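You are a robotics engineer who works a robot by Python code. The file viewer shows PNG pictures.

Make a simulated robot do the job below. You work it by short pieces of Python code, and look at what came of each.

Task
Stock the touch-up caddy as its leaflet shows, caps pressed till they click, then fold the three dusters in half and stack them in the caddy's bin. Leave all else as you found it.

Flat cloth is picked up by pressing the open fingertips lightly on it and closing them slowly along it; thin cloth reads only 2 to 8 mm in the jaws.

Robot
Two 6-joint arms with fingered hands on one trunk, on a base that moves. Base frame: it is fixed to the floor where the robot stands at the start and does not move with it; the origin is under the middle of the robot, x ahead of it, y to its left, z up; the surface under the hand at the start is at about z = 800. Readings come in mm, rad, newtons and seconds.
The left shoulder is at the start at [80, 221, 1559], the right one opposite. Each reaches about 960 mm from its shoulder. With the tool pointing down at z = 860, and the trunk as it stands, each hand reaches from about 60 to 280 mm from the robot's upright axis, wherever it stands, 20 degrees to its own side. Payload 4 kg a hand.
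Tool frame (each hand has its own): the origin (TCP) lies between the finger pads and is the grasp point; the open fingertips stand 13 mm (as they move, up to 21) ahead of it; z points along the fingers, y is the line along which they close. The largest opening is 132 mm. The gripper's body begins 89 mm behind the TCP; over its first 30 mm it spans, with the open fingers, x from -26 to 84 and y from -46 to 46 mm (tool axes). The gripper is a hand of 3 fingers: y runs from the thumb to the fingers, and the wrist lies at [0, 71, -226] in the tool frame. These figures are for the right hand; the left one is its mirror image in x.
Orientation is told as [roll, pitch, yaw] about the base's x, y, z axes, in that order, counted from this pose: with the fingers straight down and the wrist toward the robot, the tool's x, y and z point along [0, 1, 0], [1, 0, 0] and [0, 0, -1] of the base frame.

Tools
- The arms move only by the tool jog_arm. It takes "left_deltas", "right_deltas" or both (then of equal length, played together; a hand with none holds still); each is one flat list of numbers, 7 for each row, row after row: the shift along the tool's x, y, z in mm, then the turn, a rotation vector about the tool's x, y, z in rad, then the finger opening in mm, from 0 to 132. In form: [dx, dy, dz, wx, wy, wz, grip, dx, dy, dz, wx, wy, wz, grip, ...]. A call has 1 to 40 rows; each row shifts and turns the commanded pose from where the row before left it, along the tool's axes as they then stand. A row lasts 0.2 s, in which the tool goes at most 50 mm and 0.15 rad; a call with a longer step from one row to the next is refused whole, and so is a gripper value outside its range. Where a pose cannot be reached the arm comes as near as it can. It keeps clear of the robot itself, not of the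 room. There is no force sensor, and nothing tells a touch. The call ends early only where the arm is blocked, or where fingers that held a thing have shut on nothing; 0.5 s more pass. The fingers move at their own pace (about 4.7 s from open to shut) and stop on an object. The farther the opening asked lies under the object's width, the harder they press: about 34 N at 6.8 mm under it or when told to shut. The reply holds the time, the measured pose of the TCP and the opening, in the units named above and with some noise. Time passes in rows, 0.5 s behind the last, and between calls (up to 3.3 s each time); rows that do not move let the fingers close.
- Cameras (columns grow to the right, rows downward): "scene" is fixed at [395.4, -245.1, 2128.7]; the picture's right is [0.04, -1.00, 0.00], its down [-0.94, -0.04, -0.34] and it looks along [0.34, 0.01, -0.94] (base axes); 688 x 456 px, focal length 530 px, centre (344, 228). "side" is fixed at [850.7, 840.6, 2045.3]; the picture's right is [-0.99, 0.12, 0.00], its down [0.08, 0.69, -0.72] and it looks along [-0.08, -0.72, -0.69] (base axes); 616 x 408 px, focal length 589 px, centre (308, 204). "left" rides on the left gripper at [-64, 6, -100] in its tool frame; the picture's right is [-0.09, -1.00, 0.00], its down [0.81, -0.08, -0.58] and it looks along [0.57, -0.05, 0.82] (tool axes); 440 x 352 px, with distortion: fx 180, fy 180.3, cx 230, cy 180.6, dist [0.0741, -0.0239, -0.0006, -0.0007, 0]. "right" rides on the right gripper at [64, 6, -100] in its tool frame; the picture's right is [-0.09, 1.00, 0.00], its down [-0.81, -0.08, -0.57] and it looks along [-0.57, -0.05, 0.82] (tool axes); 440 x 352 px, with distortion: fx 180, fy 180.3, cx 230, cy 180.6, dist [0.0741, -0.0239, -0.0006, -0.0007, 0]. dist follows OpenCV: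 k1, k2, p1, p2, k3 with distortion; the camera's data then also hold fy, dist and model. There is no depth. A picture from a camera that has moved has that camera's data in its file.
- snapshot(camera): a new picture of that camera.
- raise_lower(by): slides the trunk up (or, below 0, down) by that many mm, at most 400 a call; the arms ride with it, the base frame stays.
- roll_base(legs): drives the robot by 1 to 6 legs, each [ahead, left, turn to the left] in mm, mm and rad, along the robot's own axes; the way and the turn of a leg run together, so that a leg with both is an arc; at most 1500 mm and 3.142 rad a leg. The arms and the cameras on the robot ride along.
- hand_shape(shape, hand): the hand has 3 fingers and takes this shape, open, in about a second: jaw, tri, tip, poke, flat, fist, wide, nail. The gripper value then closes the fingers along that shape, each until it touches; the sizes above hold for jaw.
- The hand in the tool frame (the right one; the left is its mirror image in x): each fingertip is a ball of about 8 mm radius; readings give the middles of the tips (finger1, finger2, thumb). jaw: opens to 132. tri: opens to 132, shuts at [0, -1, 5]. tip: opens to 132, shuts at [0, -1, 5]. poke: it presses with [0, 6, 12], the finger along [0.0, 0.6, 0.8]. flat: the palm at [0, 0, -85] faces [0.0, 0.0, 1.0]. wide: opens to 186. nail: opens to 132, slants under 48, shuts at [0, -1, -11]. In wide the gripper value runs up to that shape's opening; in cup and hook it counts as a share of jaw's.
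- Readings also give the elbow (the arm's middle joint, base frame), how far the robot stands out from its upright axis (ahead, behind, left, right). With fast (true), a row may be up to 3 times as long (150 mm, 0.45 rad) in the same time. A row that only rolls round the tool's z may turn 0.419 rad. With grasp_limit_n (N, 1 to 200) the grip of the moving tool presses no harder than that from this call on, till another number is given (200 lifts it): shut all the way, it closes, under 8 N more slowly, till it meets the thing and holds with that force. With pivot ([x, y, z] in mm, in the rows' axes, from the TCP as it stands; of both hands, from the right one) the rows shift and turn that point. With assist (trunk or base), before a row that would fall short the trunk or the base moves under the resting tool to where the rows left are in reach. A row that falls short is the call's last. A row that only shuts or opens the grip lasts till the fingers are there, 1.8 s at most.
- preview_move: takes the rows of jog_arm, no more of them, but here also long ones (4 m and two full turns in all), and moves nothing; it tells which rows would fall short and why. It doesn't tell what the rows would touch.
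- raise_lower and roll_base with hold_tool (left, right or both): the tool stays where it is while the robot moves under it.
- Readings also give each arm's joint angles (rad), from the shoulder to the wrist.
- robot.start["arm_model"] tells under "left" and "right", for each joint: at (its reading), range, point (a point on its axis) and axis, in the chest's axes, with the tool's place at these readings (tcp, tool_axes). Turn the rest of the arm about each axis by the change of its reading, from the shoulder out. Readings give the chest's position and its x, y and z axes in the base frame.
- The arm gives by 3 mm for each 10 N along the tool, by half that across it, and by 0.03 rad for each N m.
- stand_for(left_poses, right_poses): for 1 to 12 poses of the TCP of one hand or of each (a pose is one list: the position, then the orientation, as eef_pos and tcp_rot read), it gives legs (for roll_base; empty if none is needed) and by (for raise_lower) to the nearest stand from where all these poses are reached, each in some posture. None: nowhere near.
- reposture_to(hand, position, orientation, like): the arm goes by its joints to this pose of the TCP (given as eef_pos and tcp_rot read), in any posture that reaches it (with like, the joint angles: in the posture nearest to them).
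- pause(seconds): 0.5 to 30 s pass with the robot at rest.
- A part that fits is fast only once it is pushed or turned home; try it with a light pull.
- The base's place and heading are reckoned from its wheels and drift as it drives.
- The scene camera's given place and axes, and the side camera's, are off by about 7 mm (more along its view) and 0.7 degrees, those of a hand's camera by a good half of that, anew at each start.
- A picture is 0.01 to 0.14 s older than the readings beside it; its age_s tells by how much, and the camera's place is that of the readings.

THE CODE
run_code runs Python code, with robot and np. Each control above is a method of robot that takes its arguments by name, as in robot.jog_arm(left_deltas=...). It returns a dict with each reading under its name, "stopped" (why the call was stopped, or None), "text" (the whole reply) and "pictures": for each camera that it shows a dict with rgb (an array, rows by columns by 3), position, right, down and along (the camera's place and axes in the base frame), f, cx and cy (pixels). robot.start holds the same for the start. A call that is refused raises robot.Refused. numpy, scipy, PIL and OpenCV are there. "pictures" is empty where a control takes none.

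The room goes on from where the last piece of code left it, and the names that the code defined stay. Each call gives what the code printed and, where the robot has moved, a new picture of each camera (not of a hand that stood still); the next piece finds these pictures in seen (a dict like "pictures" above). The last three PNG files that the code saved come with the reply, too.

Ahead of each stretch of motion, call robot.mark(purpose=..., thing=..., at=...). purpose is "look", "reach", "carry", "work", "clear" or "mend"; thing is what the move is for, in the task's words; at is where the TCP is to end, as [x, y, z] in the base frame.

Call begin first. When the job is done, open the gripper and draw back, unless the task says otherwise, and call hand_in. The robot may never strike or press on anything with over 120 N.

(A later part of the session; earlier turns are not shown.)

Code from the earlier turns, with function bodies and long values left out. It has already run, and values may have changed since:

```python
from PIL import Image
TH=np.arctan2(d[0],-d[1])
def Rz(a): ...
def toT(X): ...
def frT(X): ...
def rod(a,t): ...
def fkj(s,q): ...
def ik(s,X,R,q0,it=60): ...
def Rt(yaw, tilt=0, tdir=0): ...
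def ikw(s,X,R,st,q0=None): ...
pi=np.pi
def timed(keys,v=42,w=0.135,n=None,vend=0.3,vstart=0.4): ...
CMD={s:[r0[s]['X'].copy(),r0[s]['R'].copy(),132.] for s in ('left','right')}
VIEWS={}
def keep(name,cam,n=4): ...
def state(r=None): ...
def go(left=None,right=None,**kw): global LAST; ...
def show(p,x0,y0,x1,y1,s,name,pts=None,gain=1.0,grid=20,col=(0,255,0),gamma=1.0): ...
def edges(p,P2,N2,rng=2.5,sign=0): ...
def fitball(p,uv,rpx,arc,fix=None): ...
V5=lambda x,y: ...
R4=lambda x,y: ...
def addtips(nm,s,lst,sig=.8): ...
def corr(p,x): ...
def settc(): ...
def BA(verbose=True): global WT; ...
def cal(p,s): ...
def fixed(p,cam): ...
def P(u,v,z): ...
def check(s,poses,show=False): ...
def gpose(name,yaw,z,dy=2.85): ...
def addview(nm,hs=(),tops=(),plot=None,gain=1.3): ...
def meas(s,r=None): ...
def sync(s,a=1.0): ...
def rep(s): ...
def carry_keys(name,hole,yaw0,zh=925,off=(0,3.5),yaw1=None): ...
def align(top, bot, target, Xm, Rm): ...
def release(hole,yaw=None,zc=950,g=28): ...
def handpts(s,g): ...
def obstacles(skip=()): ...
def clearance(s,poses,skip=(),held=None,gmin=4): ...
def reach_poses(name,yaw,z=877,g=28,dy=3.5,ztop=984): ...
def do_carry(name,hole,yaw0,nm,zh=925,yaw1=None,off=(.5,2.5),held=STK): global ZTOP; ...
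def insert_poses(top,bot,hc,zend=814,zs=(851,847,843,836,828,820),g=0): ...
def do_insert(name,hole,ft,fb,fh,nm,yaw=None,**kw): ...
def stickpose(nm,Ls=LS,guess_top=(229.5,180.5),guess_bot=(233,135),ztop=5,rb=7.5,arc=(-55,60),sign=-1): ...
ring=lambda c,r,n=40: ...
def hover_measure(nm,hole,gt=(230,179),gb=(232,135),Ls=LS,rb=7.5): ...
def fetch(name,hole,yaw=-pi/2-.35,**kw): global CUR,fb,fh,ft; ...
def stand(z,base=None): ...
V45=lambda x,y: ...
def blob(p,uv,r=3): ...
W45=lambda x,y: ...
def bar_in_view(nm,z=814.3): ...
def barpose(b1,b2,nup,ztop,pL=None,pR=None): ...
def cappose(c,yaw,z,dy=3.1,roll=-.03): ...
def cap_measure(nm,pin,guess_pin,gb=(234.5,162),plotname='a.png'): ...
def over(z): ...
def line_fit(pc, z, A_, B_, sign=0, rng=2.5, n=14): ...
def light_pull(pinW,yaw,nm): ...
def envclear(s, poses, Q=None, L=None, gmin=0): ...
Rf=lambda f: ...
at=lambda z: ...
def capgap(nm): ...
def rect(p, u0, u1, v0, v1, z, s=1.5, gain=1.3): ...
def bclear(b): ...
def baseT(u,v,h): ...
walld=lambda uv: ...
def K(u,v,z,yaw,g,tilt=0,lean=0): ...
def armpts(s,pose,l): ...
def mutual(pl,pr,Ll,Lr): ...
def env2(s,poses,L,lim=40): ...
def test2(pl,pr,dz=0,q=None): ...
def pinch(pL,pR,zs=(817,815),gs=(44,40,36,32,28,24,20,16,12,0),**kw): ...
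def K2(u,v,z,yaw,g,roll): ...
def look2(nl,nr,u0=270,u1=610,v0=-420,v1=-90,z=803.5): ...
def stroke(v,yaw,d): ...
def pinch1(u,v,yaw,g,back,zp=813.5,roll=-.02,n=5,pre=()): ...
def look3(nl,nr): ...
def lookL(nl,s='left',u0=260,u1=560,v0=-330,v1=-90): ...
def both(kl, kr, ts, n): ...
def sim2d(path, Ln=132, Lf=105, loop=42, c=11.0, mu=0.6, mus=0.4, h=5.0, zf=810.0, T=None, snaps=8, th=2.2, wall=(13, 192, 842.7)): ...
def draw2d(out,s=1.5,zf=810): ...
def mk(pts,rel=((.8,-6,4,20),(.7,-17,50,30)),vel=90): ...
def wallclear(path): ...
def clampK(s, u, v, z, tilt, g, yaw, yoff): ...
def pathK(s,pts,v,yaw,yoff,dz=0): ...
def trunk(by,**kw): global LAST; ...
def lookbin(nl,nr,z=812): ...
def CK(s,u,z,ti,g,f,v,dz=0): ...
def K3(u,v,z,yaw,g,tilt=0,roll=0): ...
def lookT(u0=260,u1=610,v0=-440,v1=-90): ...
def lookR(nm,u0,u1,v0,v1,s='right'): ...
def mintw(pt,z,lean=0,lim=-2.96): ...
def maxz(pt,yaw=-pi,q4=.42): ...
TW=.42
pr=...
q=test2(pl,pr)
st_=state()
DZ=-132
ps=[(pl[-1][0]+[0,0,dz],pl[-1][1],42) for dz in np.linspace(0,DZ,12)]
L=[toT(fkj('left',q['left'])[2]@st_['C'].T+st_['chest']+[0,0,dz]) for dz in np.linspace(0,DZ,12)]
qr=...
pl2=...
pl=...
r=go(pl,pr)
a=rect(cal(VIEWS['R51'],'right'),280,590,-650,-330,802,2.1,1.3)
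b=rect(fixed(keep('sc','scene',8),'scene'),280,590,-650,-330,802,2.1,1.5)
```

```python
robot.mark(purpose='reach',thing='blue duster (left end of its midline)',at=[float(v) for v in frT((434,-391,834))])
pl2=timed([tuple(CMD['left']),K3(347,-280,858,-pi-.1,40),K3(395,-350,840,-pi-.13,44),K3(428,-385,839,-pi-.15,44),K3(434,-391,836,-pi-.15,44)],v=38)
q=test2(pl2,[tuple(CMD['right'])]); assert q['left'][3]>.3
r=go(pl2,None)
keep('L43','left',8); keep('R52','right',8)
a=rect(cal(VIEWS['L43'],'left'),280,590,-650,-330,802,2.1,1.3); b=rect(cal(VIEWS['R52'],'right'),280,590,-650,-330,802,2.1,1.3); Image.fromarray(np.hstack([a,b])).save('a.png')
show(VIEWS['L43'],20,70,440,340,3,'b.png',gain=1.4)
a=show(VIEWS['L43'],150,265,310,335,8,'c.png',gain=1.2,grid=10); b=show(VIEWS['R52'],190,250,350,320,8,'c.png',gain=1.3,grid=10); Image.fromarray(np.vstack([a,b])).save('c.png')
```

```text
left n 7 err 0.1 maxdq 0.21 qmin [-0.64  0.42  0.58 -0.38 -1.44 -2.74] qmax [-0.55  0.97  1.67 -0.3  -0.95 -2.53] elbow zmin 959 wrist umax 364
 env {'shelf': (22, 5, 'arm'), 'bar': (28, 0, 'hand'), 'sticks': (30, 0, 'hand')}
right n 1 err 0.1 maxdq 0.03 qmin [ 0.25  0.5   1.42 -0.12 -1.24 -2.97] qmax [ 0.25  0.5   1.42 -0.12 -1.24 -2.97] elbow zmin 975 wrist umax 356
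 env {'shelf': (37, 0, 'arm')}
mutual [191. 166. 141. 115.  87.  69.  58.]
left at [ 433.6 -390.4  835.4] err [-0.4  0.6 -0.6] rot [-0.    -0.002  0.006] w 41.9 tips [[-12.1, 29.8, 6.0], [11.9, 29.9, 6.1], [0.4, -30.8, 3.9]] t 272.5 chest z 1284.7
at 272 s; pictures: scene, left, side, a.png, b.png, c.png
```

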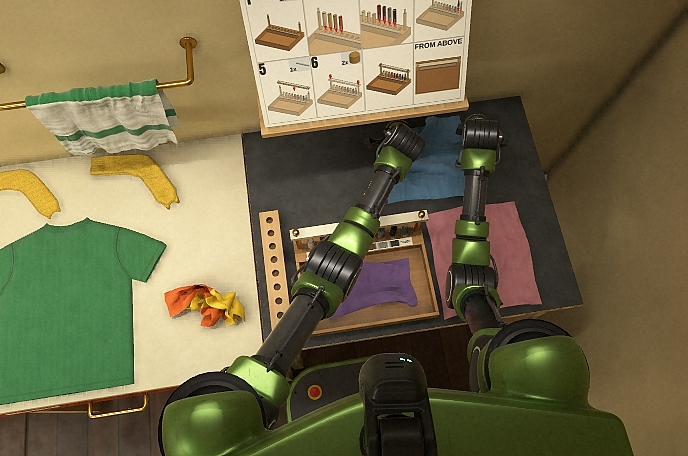

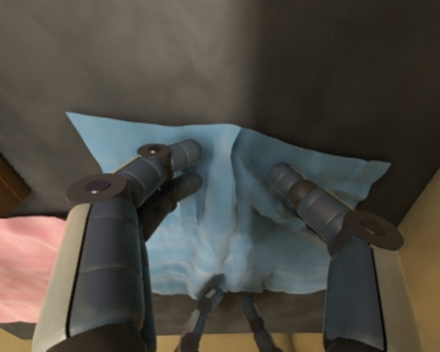

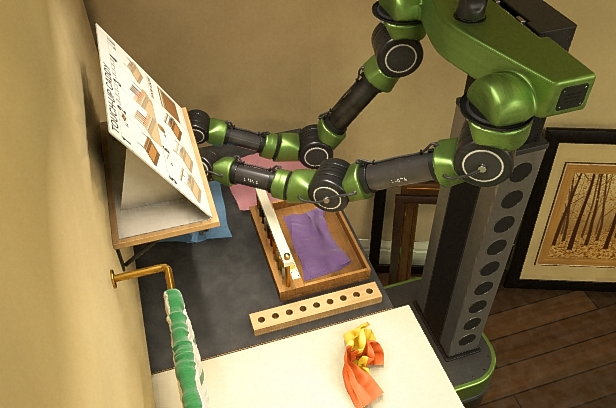

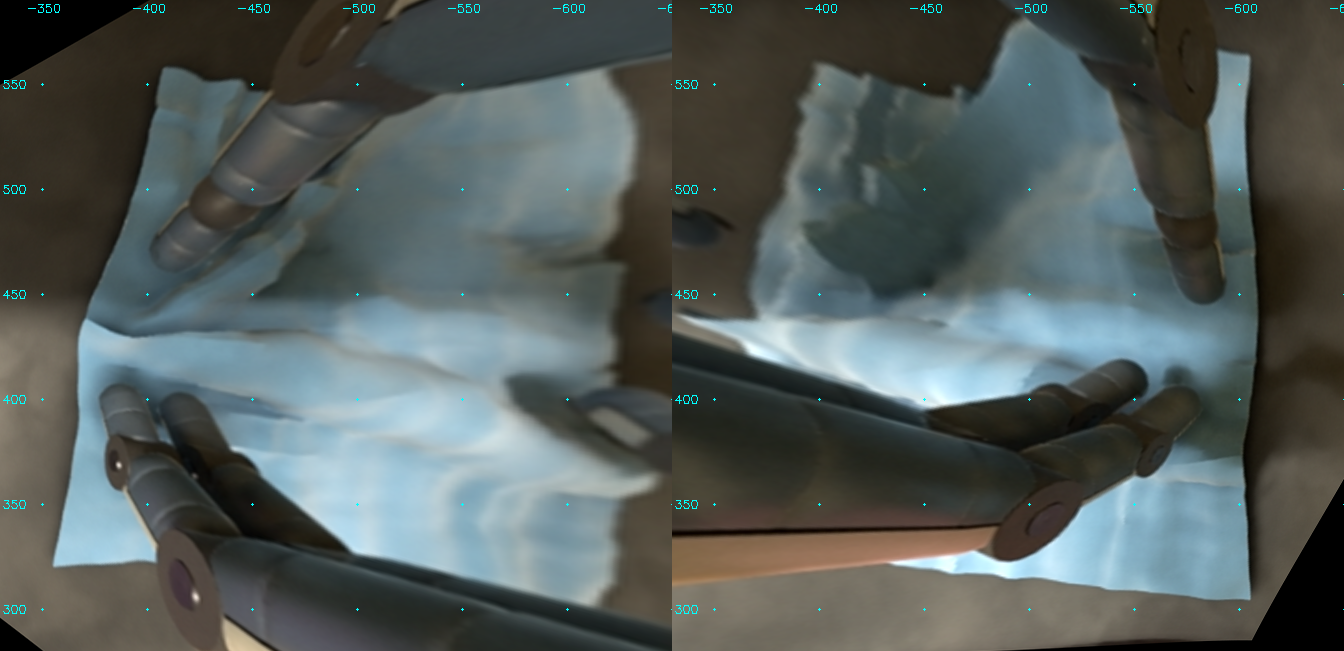

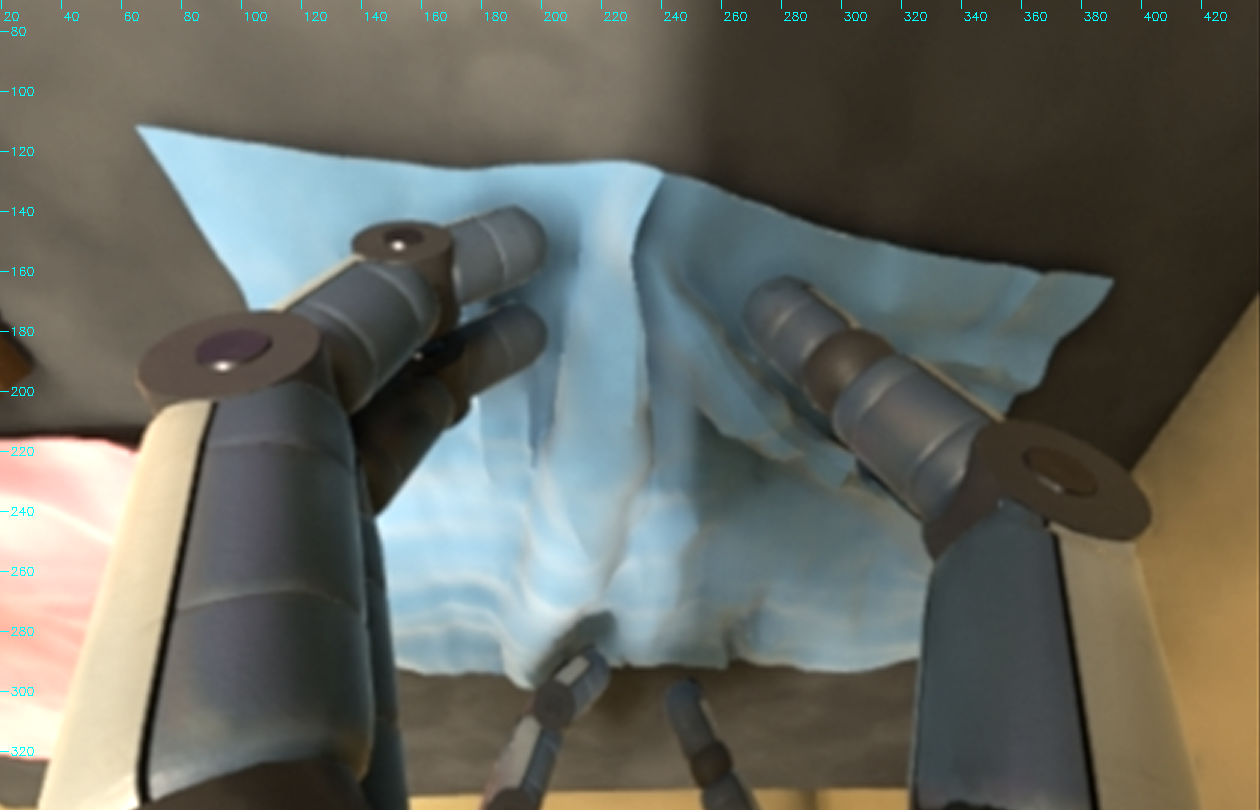

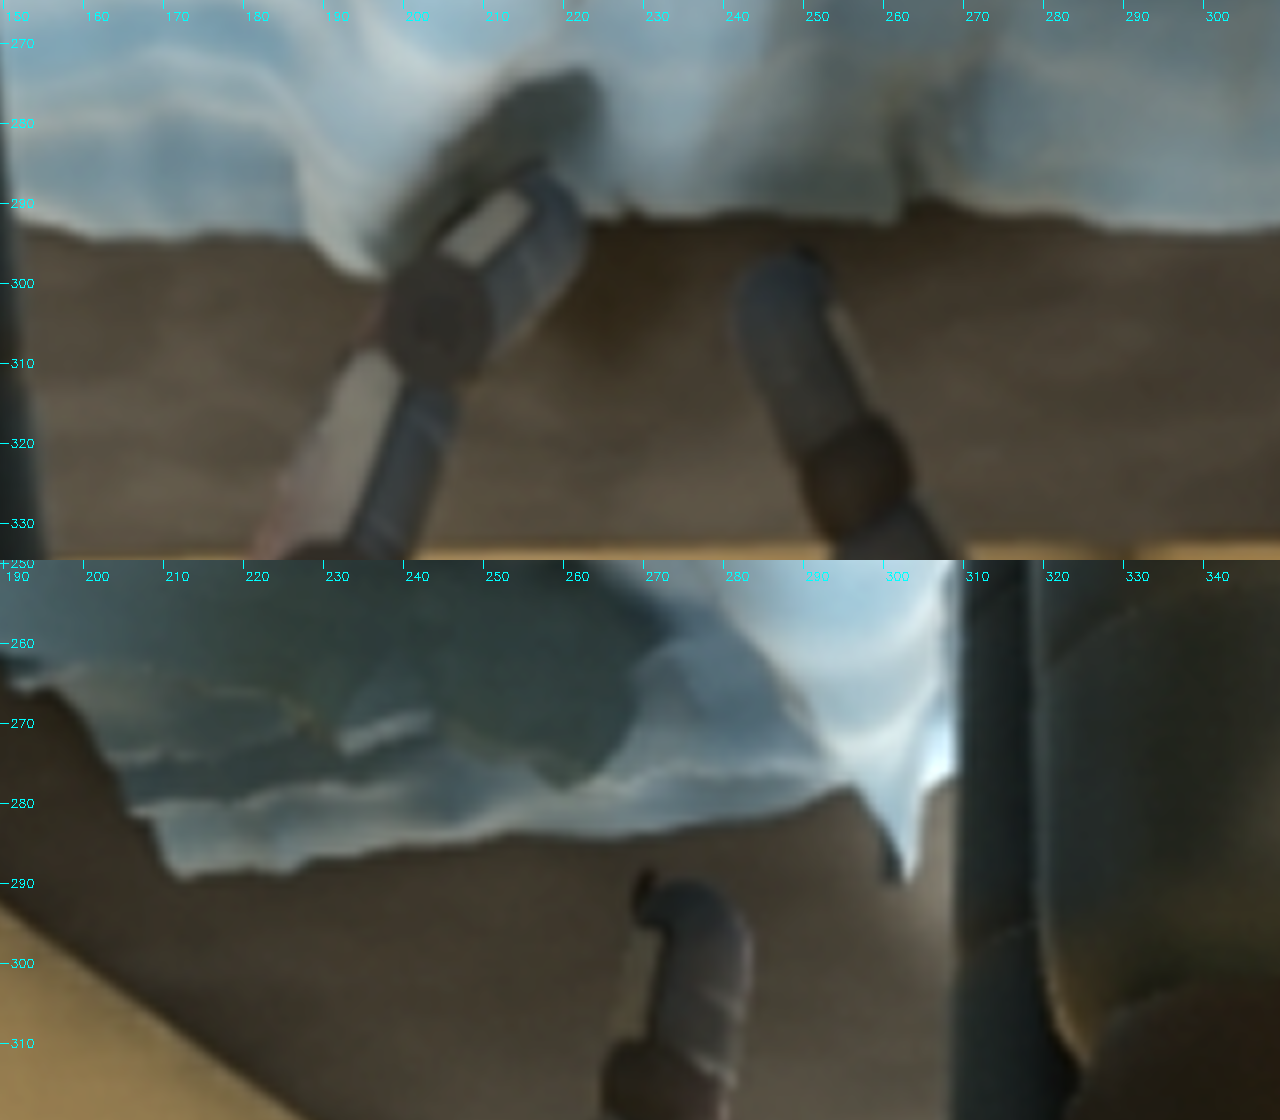

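```python
robot.mark(purpose='reach',thing='blue duster (pinch both ends of its midline)',at=[float(v) for v in frT((444,-590,812))])
TW=.43
pr=[K3(u,v,z,pi-TW,30,0,ro) for u,v,z,ro in [(429,-588,828,.05),(432,-590,821,.1),(428,-590,817,.1),(427,-590,813.2,.1),(427,-590,813.2,.1),(432,-590,813.2,.1),(438,-590,813.2,.1),(444,-590,813.2,.1),(444,-590,811,.02)]]
pl=[K3(u,v,z,-pi-yw,38,0,.005) for u,v,z,yw in [(436,-392,834,.17),(438,-393,832,.2),(440,-394,829,.23),(440,-394,826,.25),(440,-394,823,.25),(440,-394,820,.25),(440,-394,817,.25),(440,-394,814,.25),(440,-394,812,.25)]]
q=test2(pl,pr); assert q['left'][3]>.3 and q['right'][6]>-2.99
r=go(pl,pr)
def lookB(nl,nr,u0=280,u1=590,v0=-650,v1=-330):
    keep(nl,'left',6); keep(nr,'right',6)
    a=rect(cal(VIEWS[nl],'left'),u0,u1,v0,v1,802,2.1,1.3); b=rect(cal(VIEWS[nr],'right'),u0,u1,v0,v1,802,2.1,1.3); Image.fromarray(np.hstack([a,b])).save('a.png')
    a=show(VIEWS[nl],140,90,340,340,3,'b.png',gain=1.4); b=show(VIEWS[nr],140,90,340,340,3,'b.png',gain=1.4); Image.fromarray(np.hstack([a,b])).save('b.png')
lookB('L44','R53')
```

```text
left n 9 err 0.1 maxdq 0.09 qmin [-0.64  0.97  0.37 -0.37 -0.93 -2.63] qmax [-0.63  1.04  0.57 -0.32 -0.78 -2.55] elbow zmin 1106 wrist umax 370
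 env {'shelf': (24, 0, 'arm')}
right n 9 err 0.1 maxdq 0.08 qmin [ 0.24  0.45  1.29 -0.16 -1.17 -2.95] qmax [ 0.25  0.55  1.44 -0.14 -1.07 -2.93] elbow zmin 963 wrist umax 376
 env {}
mutual [59. 59. 61. 63. 62. 61. 60. 60. 67.]
left at [ 439.3 -394.3  815.3] err [-0.7 -0.3  3.3] rot [0.003 0.001 0.003] w 38.9 tips [[-12.7, 27.5, 4.3], [11.6, 27.1, 5.2], [0.4, -28.2, 3.3]] t 274.8 chest z 1284.7
right at [ 441.9 -591.3  816.5] err [-2.1 -1.3  5.5] rot [-0.001  0.002  0.004] w 30.8 tips [[12.0, 26.5, 6.4], [-11.8, 23.2, 4.9], [0.6, -23.9, 4.5]] t 274.8 chest z 1284.7
at 275 s; pictures: scene, right, left, side, a.png, b.png
```

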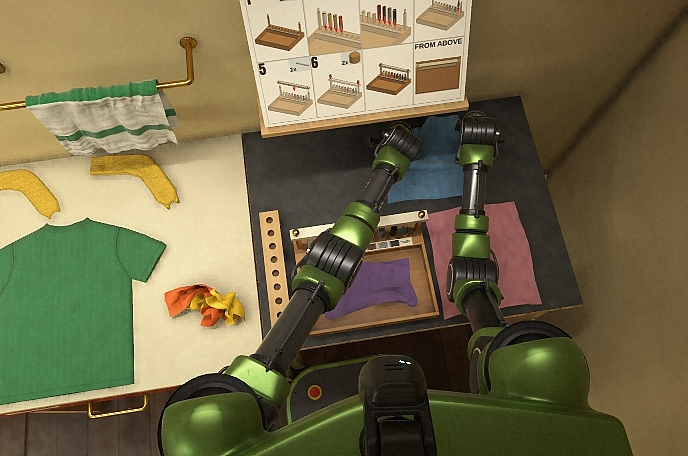

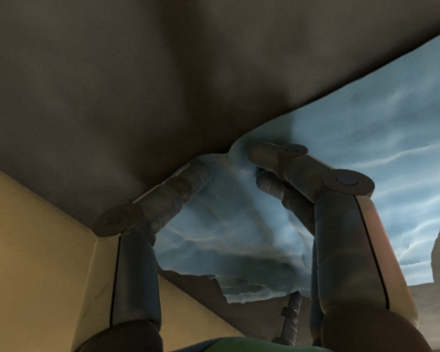

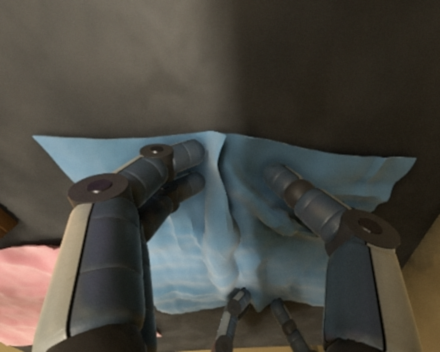

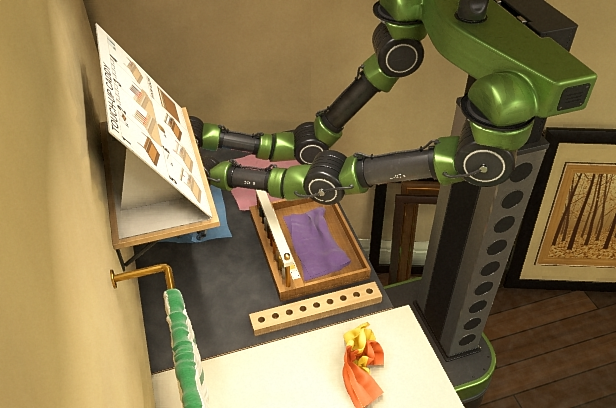

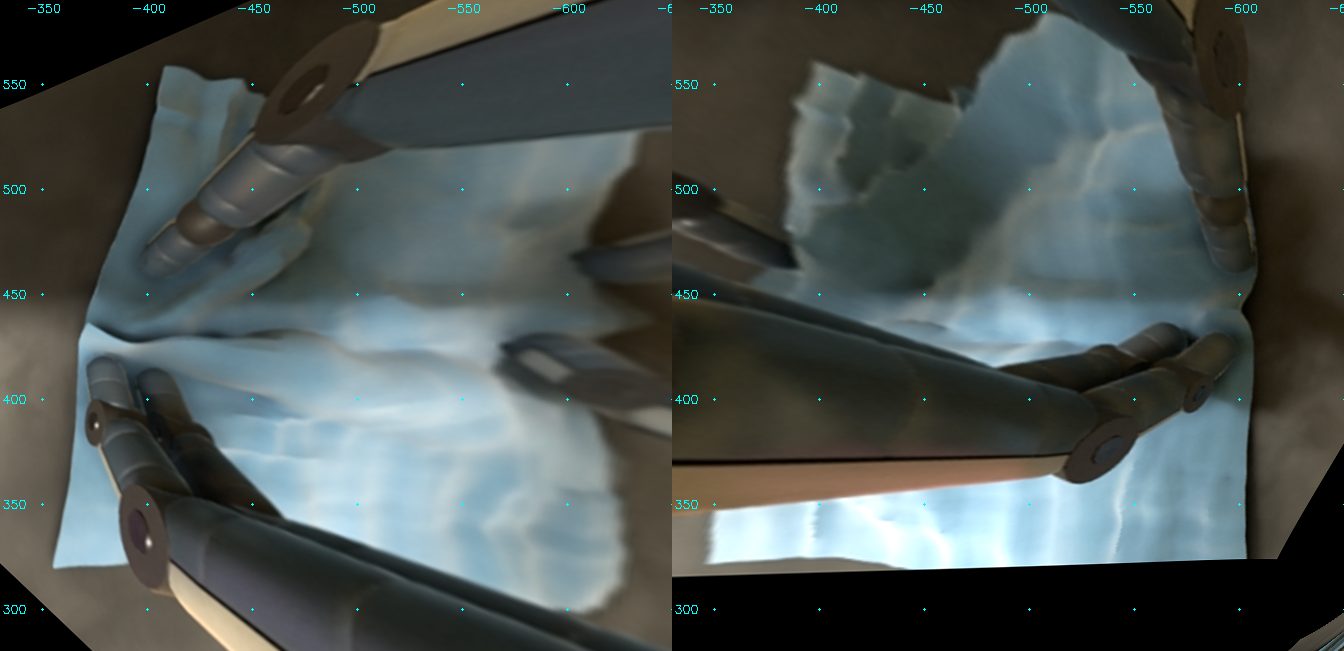

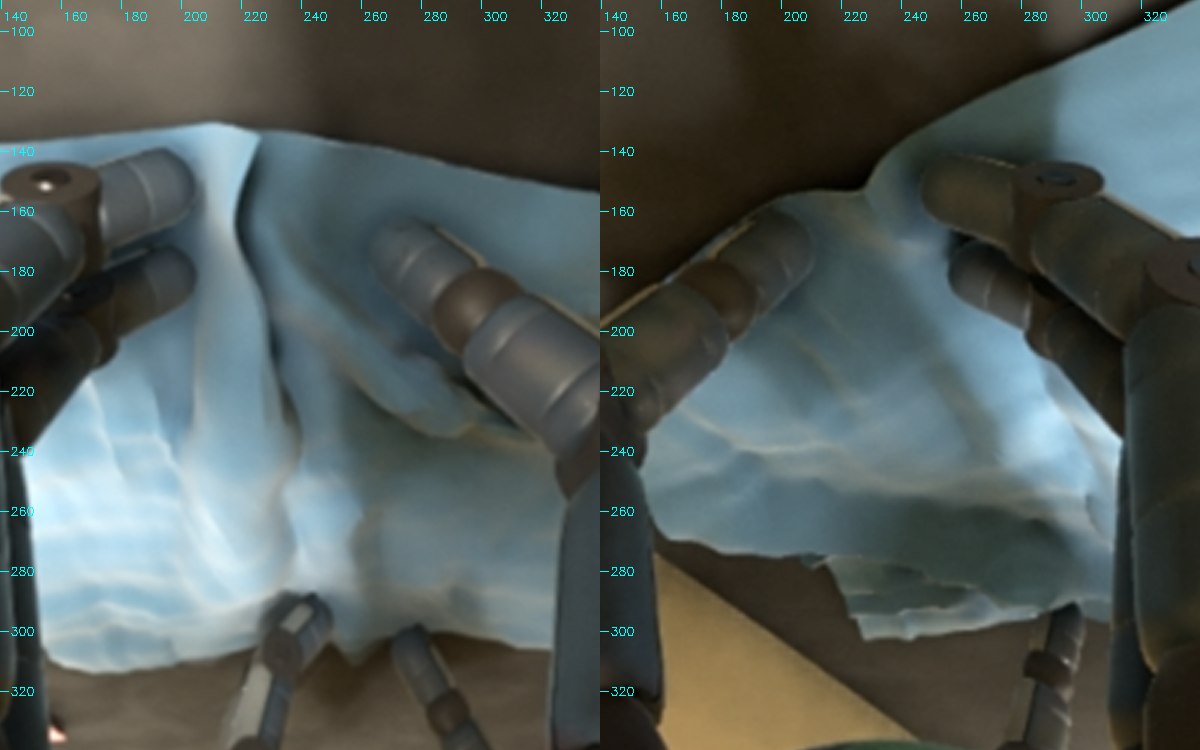

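```python
pr=[K3(443,-590,812,pi-TW,0,0,.015)]*1; pl=[K3(440,-394,812,-pi-.25,0,0,.005)]*1
pr=pr+[pr[0]]*7; pl=pl+[pl[0]]*7
r=go(pl,pr)
lookB('L45','R54')
```

```text
left at [ 439.8 -394.2  814.3] err [-0.2 -0.2  2.3] rot [0.004 0.002 0.003] w 9.1 tips [[-12.3, 19.8, 4.0], [12.7, 17.6, 3.6], [-0.3, 2.2, 1.1]] t 277.6 chest z 1284.7
right at [ 441.6 -590.7  815. ] err [-1.4 -0.7  3. ] rot [-0.003 -0.001  0.002] w 0.0 tips [[12.3, 10.8, 4.9], [-11.9, 6.1, 4.0], [-0.1, 0.5, 1.7]] t 277.6 chest z 1284.7
at 278 s; pictures: scene, right, left, side, a.png, b.png
```

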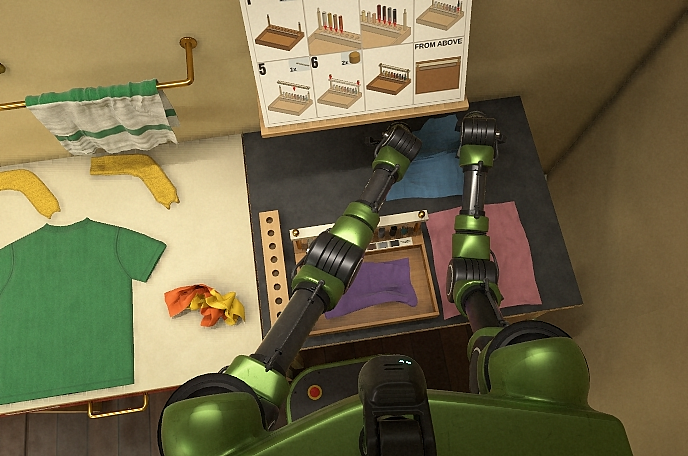

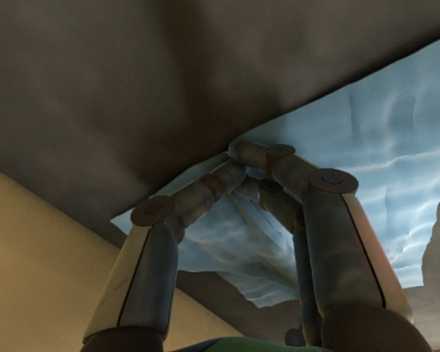

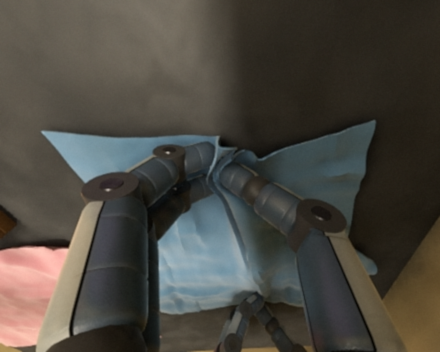

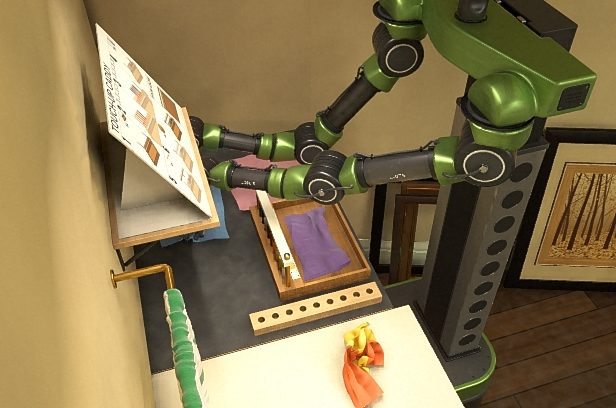

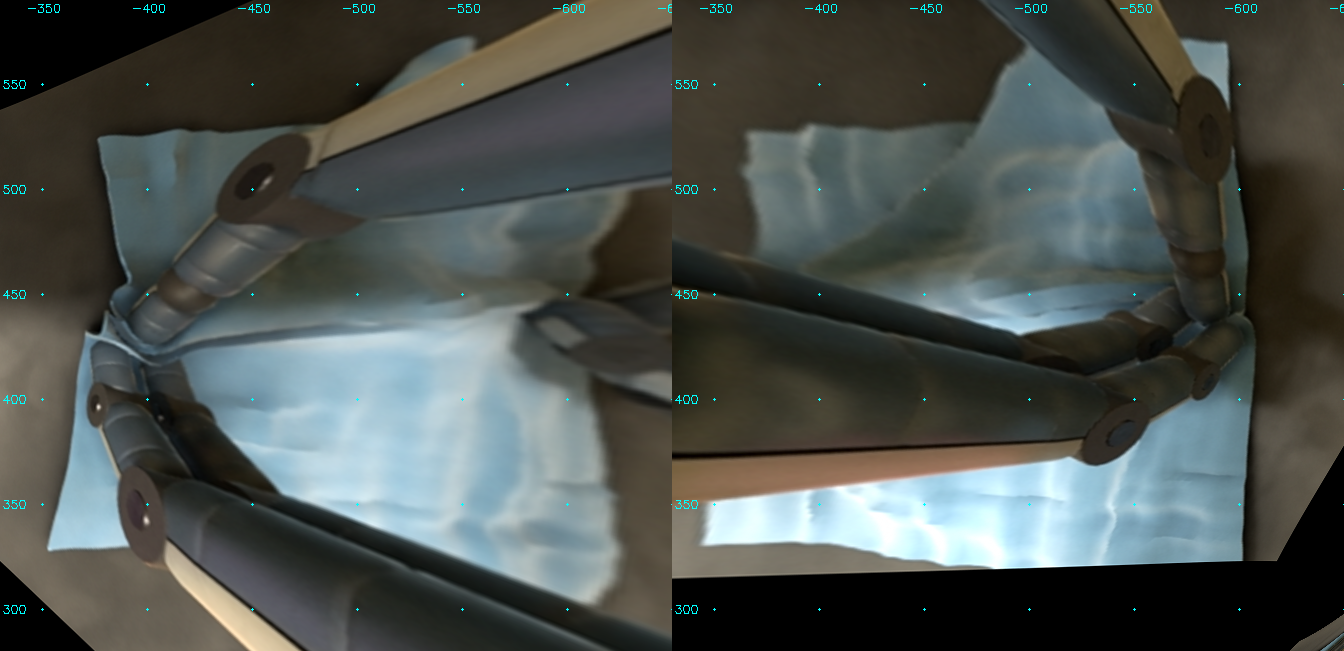

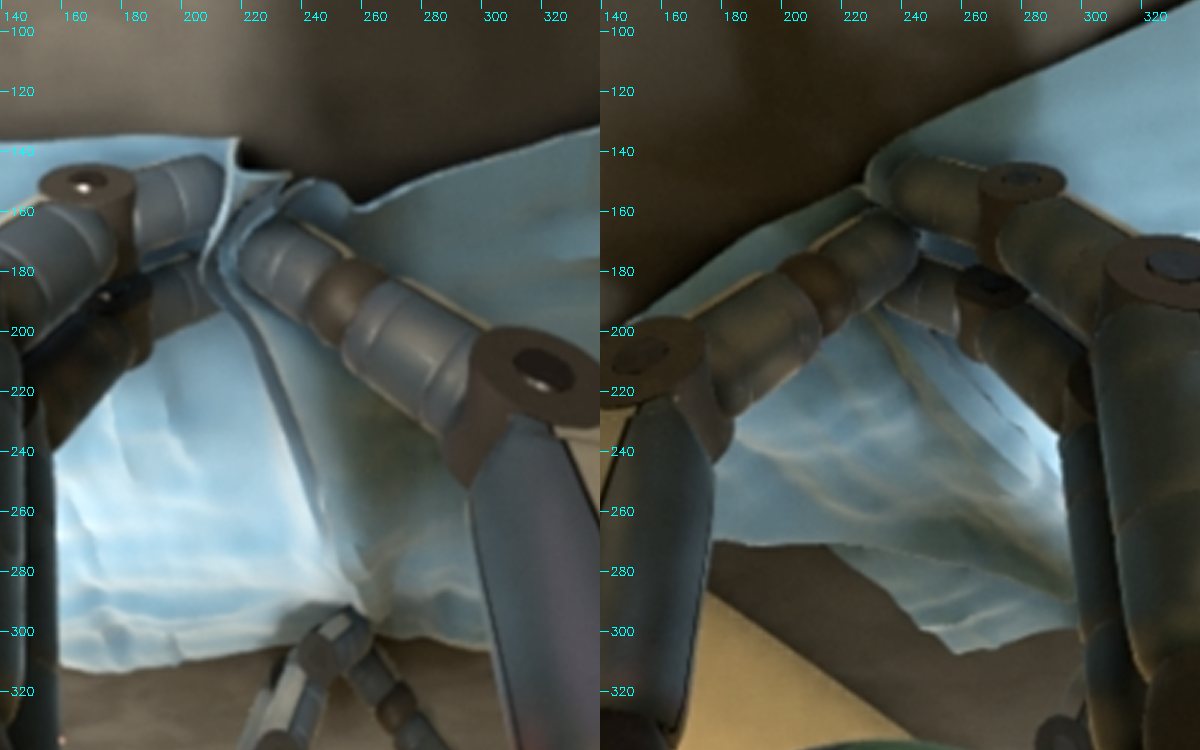

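```python
keep('R55','right',10); keep('L46','left',10)
show(VIEWS['R55'],180,115,310,235,9,'a.png',gain=2.3,grid=10)
show(VIEWS['L46'],215,260,305,340,11,'b.png',gain=1.8,grid=10)
show(VIEWS['L46'],185,120,285,215,10,'c.png',gain=1.6,grid=10)
```

```text
at 278 s; pictures: a.png, b.png, c.png
```

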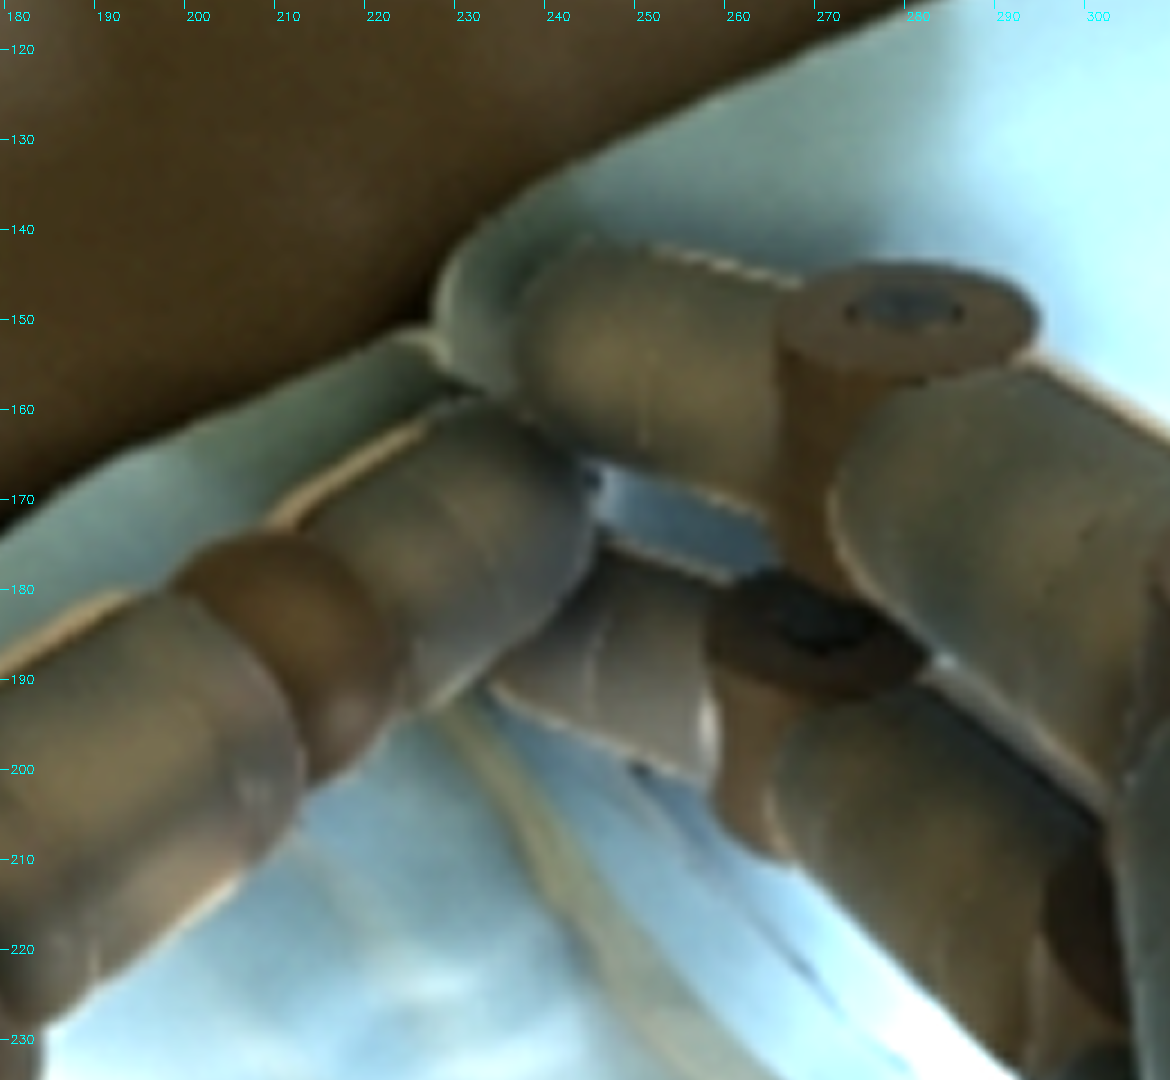

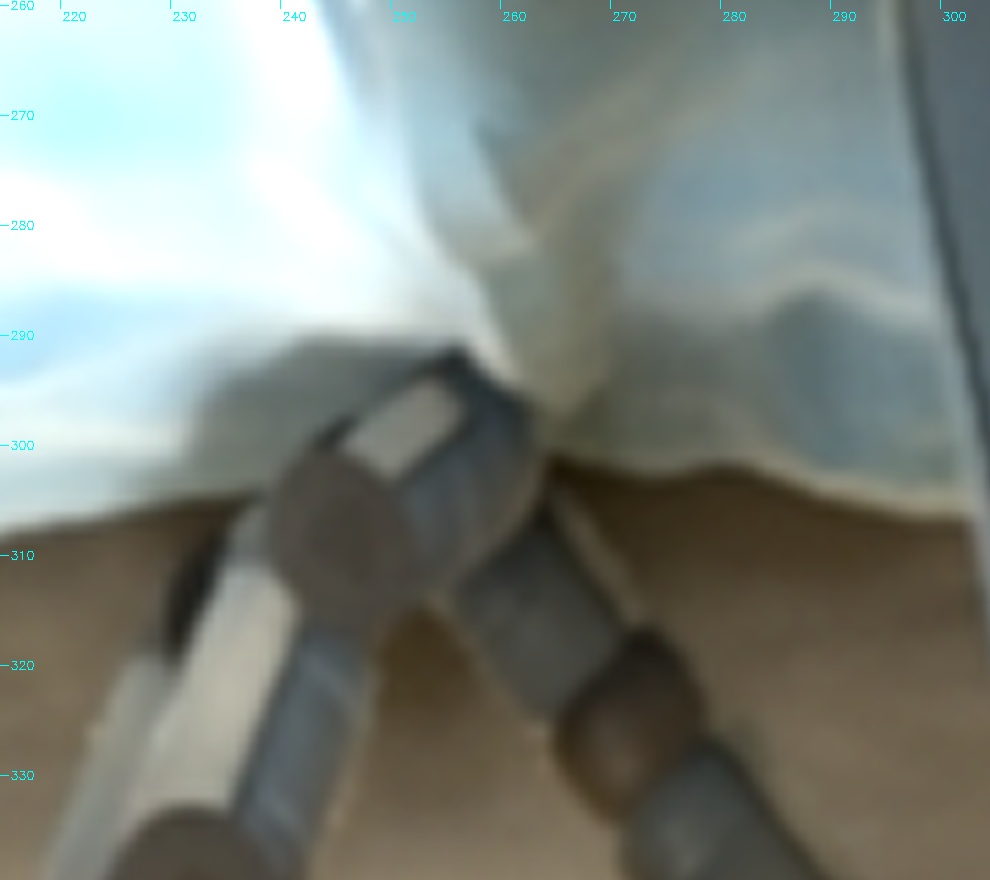

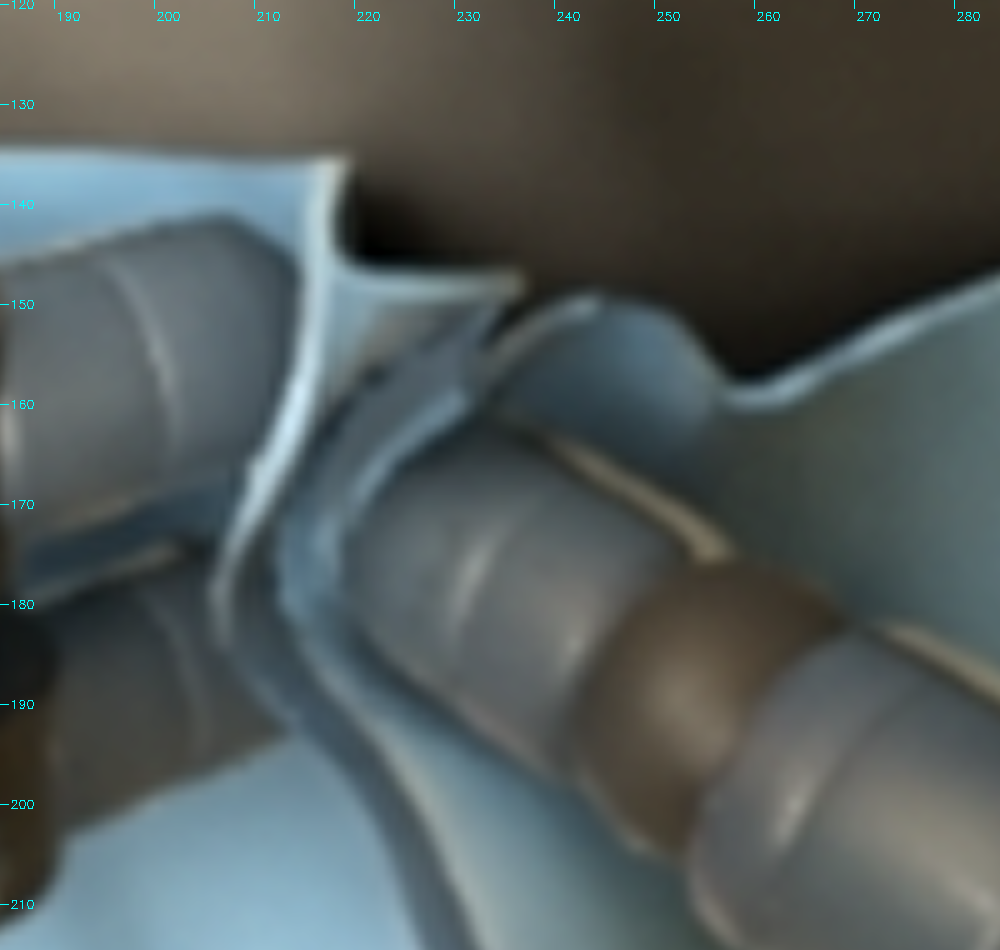

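```python
robot.mark(purpose='mend',thing='blue duster (pinch the right end of its midline again)',at=[float(v) for v in frT((438,-584,812))])
pr=[K3(u,v,z,pi-.42,g,0,0) for u,v,z,g in [(442,-590,818,14),(442,-590,824,30),(441,-589,828,46),(440,-587,829,46),(439,-585,829,46),(438,-584,828,46),(438,-584,827,46)]]
r=go(None,pr)
lookB('L47','R56')
show(VIEWS['L47'],170,255,350,340,7,'c.png',gain=1.4,grid=10)
```

```text
right at [ 437.  -584.4  828.8] err [-1.  -0.4  1.8] rot [0.004 0.001 0.001] w 44.5 tips [[12.5, 31.3, 4.5], [-11.8, 31.2, 5.4], [0.0, -31.3, 4.7]] t 279.4 chest z 1284.7
at 279 s; pictures: scene, right, side, a.png, b.png, c.png
```

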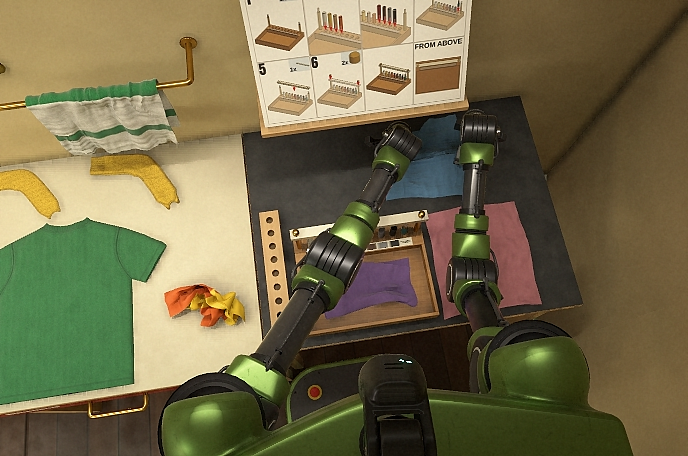

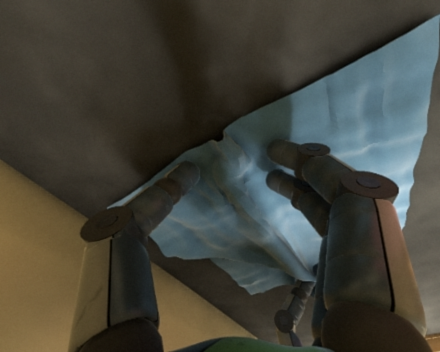

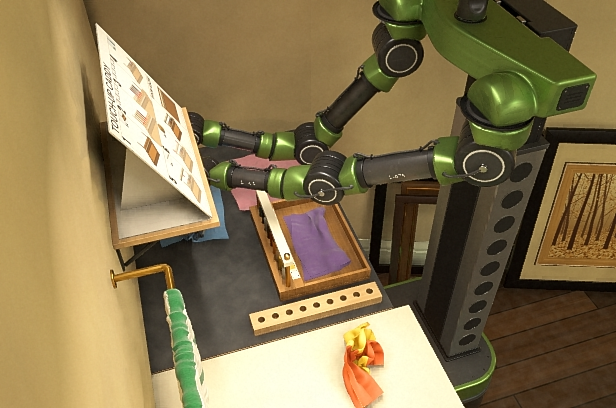

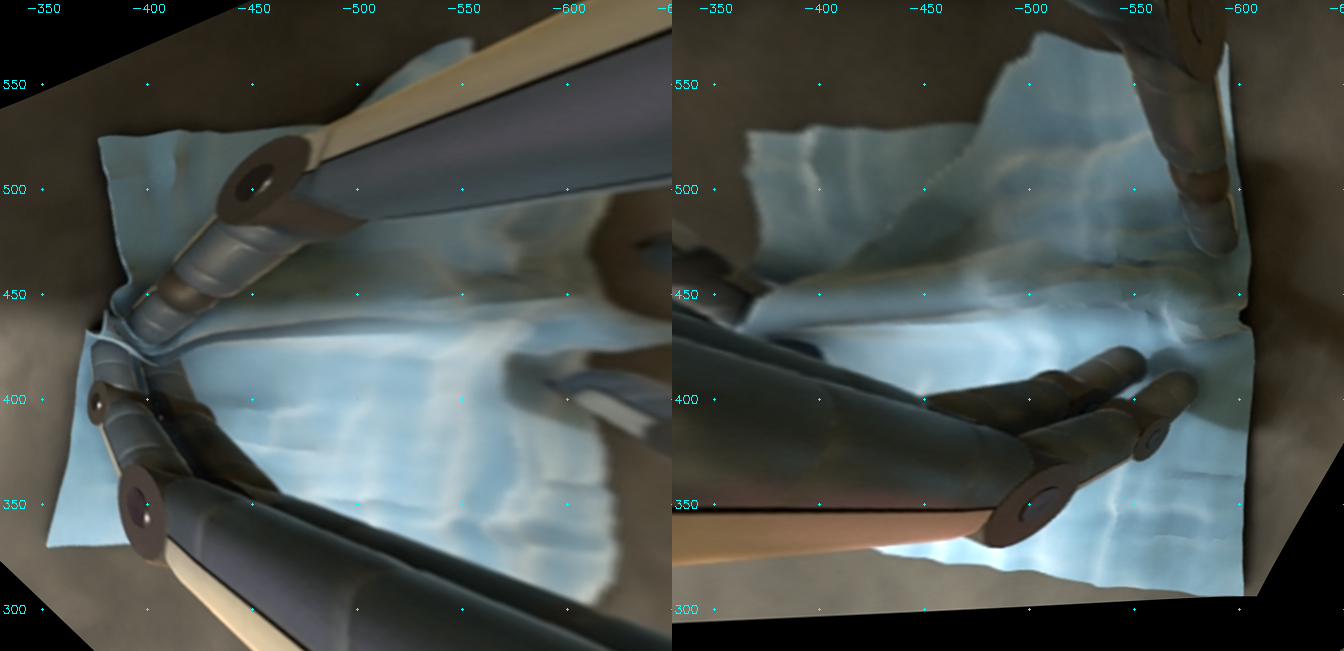

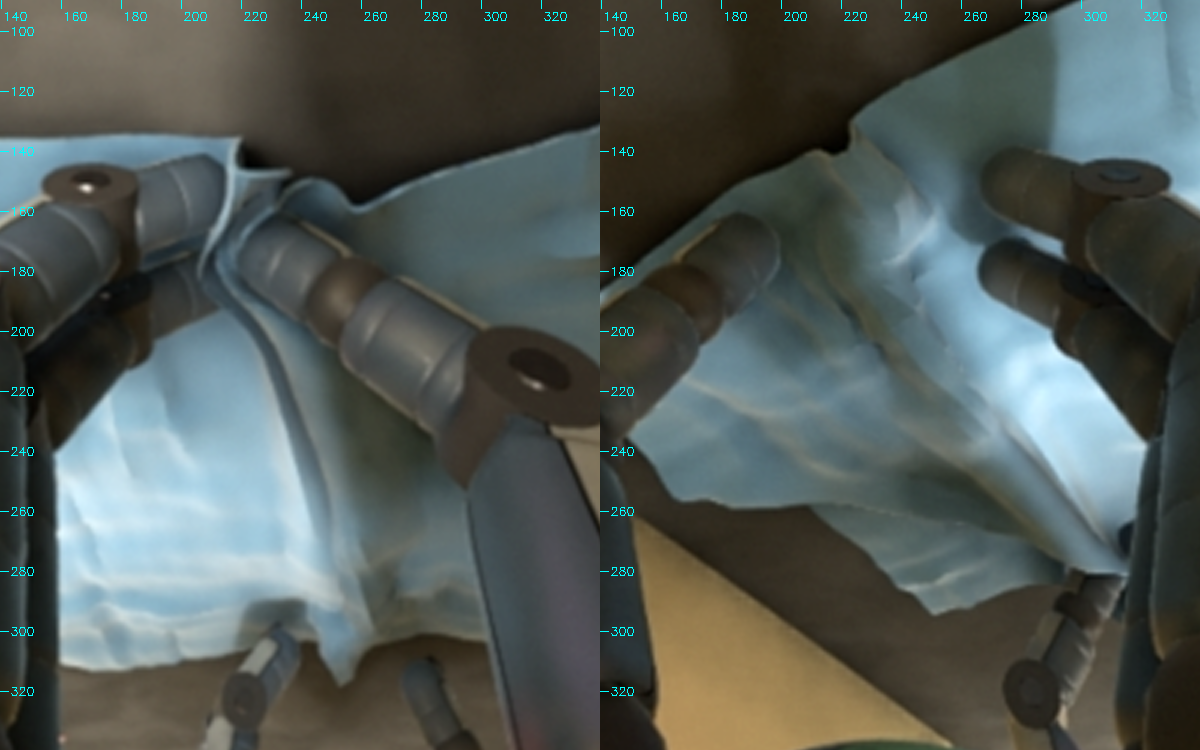

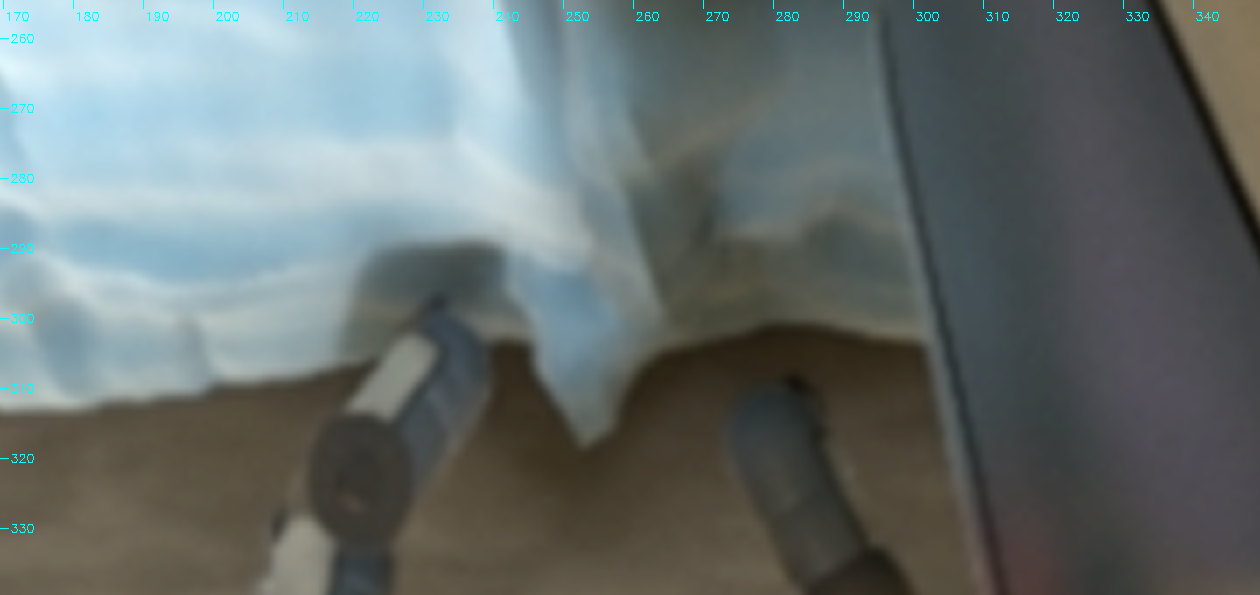

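```python
pr=[K3(u,v,z,pi-.42,g,0,-.02) for u,v,z,g in [(441,-584,825,36),(443,-584,821,36),(443,-584,816,36),(443,-584,810.5,36),(443,-584,810.2,36),(443,-584,810.2,0)]]
r=go(None,pr)
lookB('L48','R57')
show(VIEWS['R57'],180,115,310,235,8,'c.png',gain=2.2,grid=10)
```

```text
right at [ 441.8 -584.2  813.3] err [-1.2 -0.2  3.1] rot [-0.002 -0.     0.001] w 7.9 tips [[12.5, 3.3, 1.9], [-11.6, -1.6, 2.6], [0.2, -12.7, 0.8]] t 282.8 chest z 1284.7
at 283 s; pictures: scene, right, side, a.png, b.png, c.png
```

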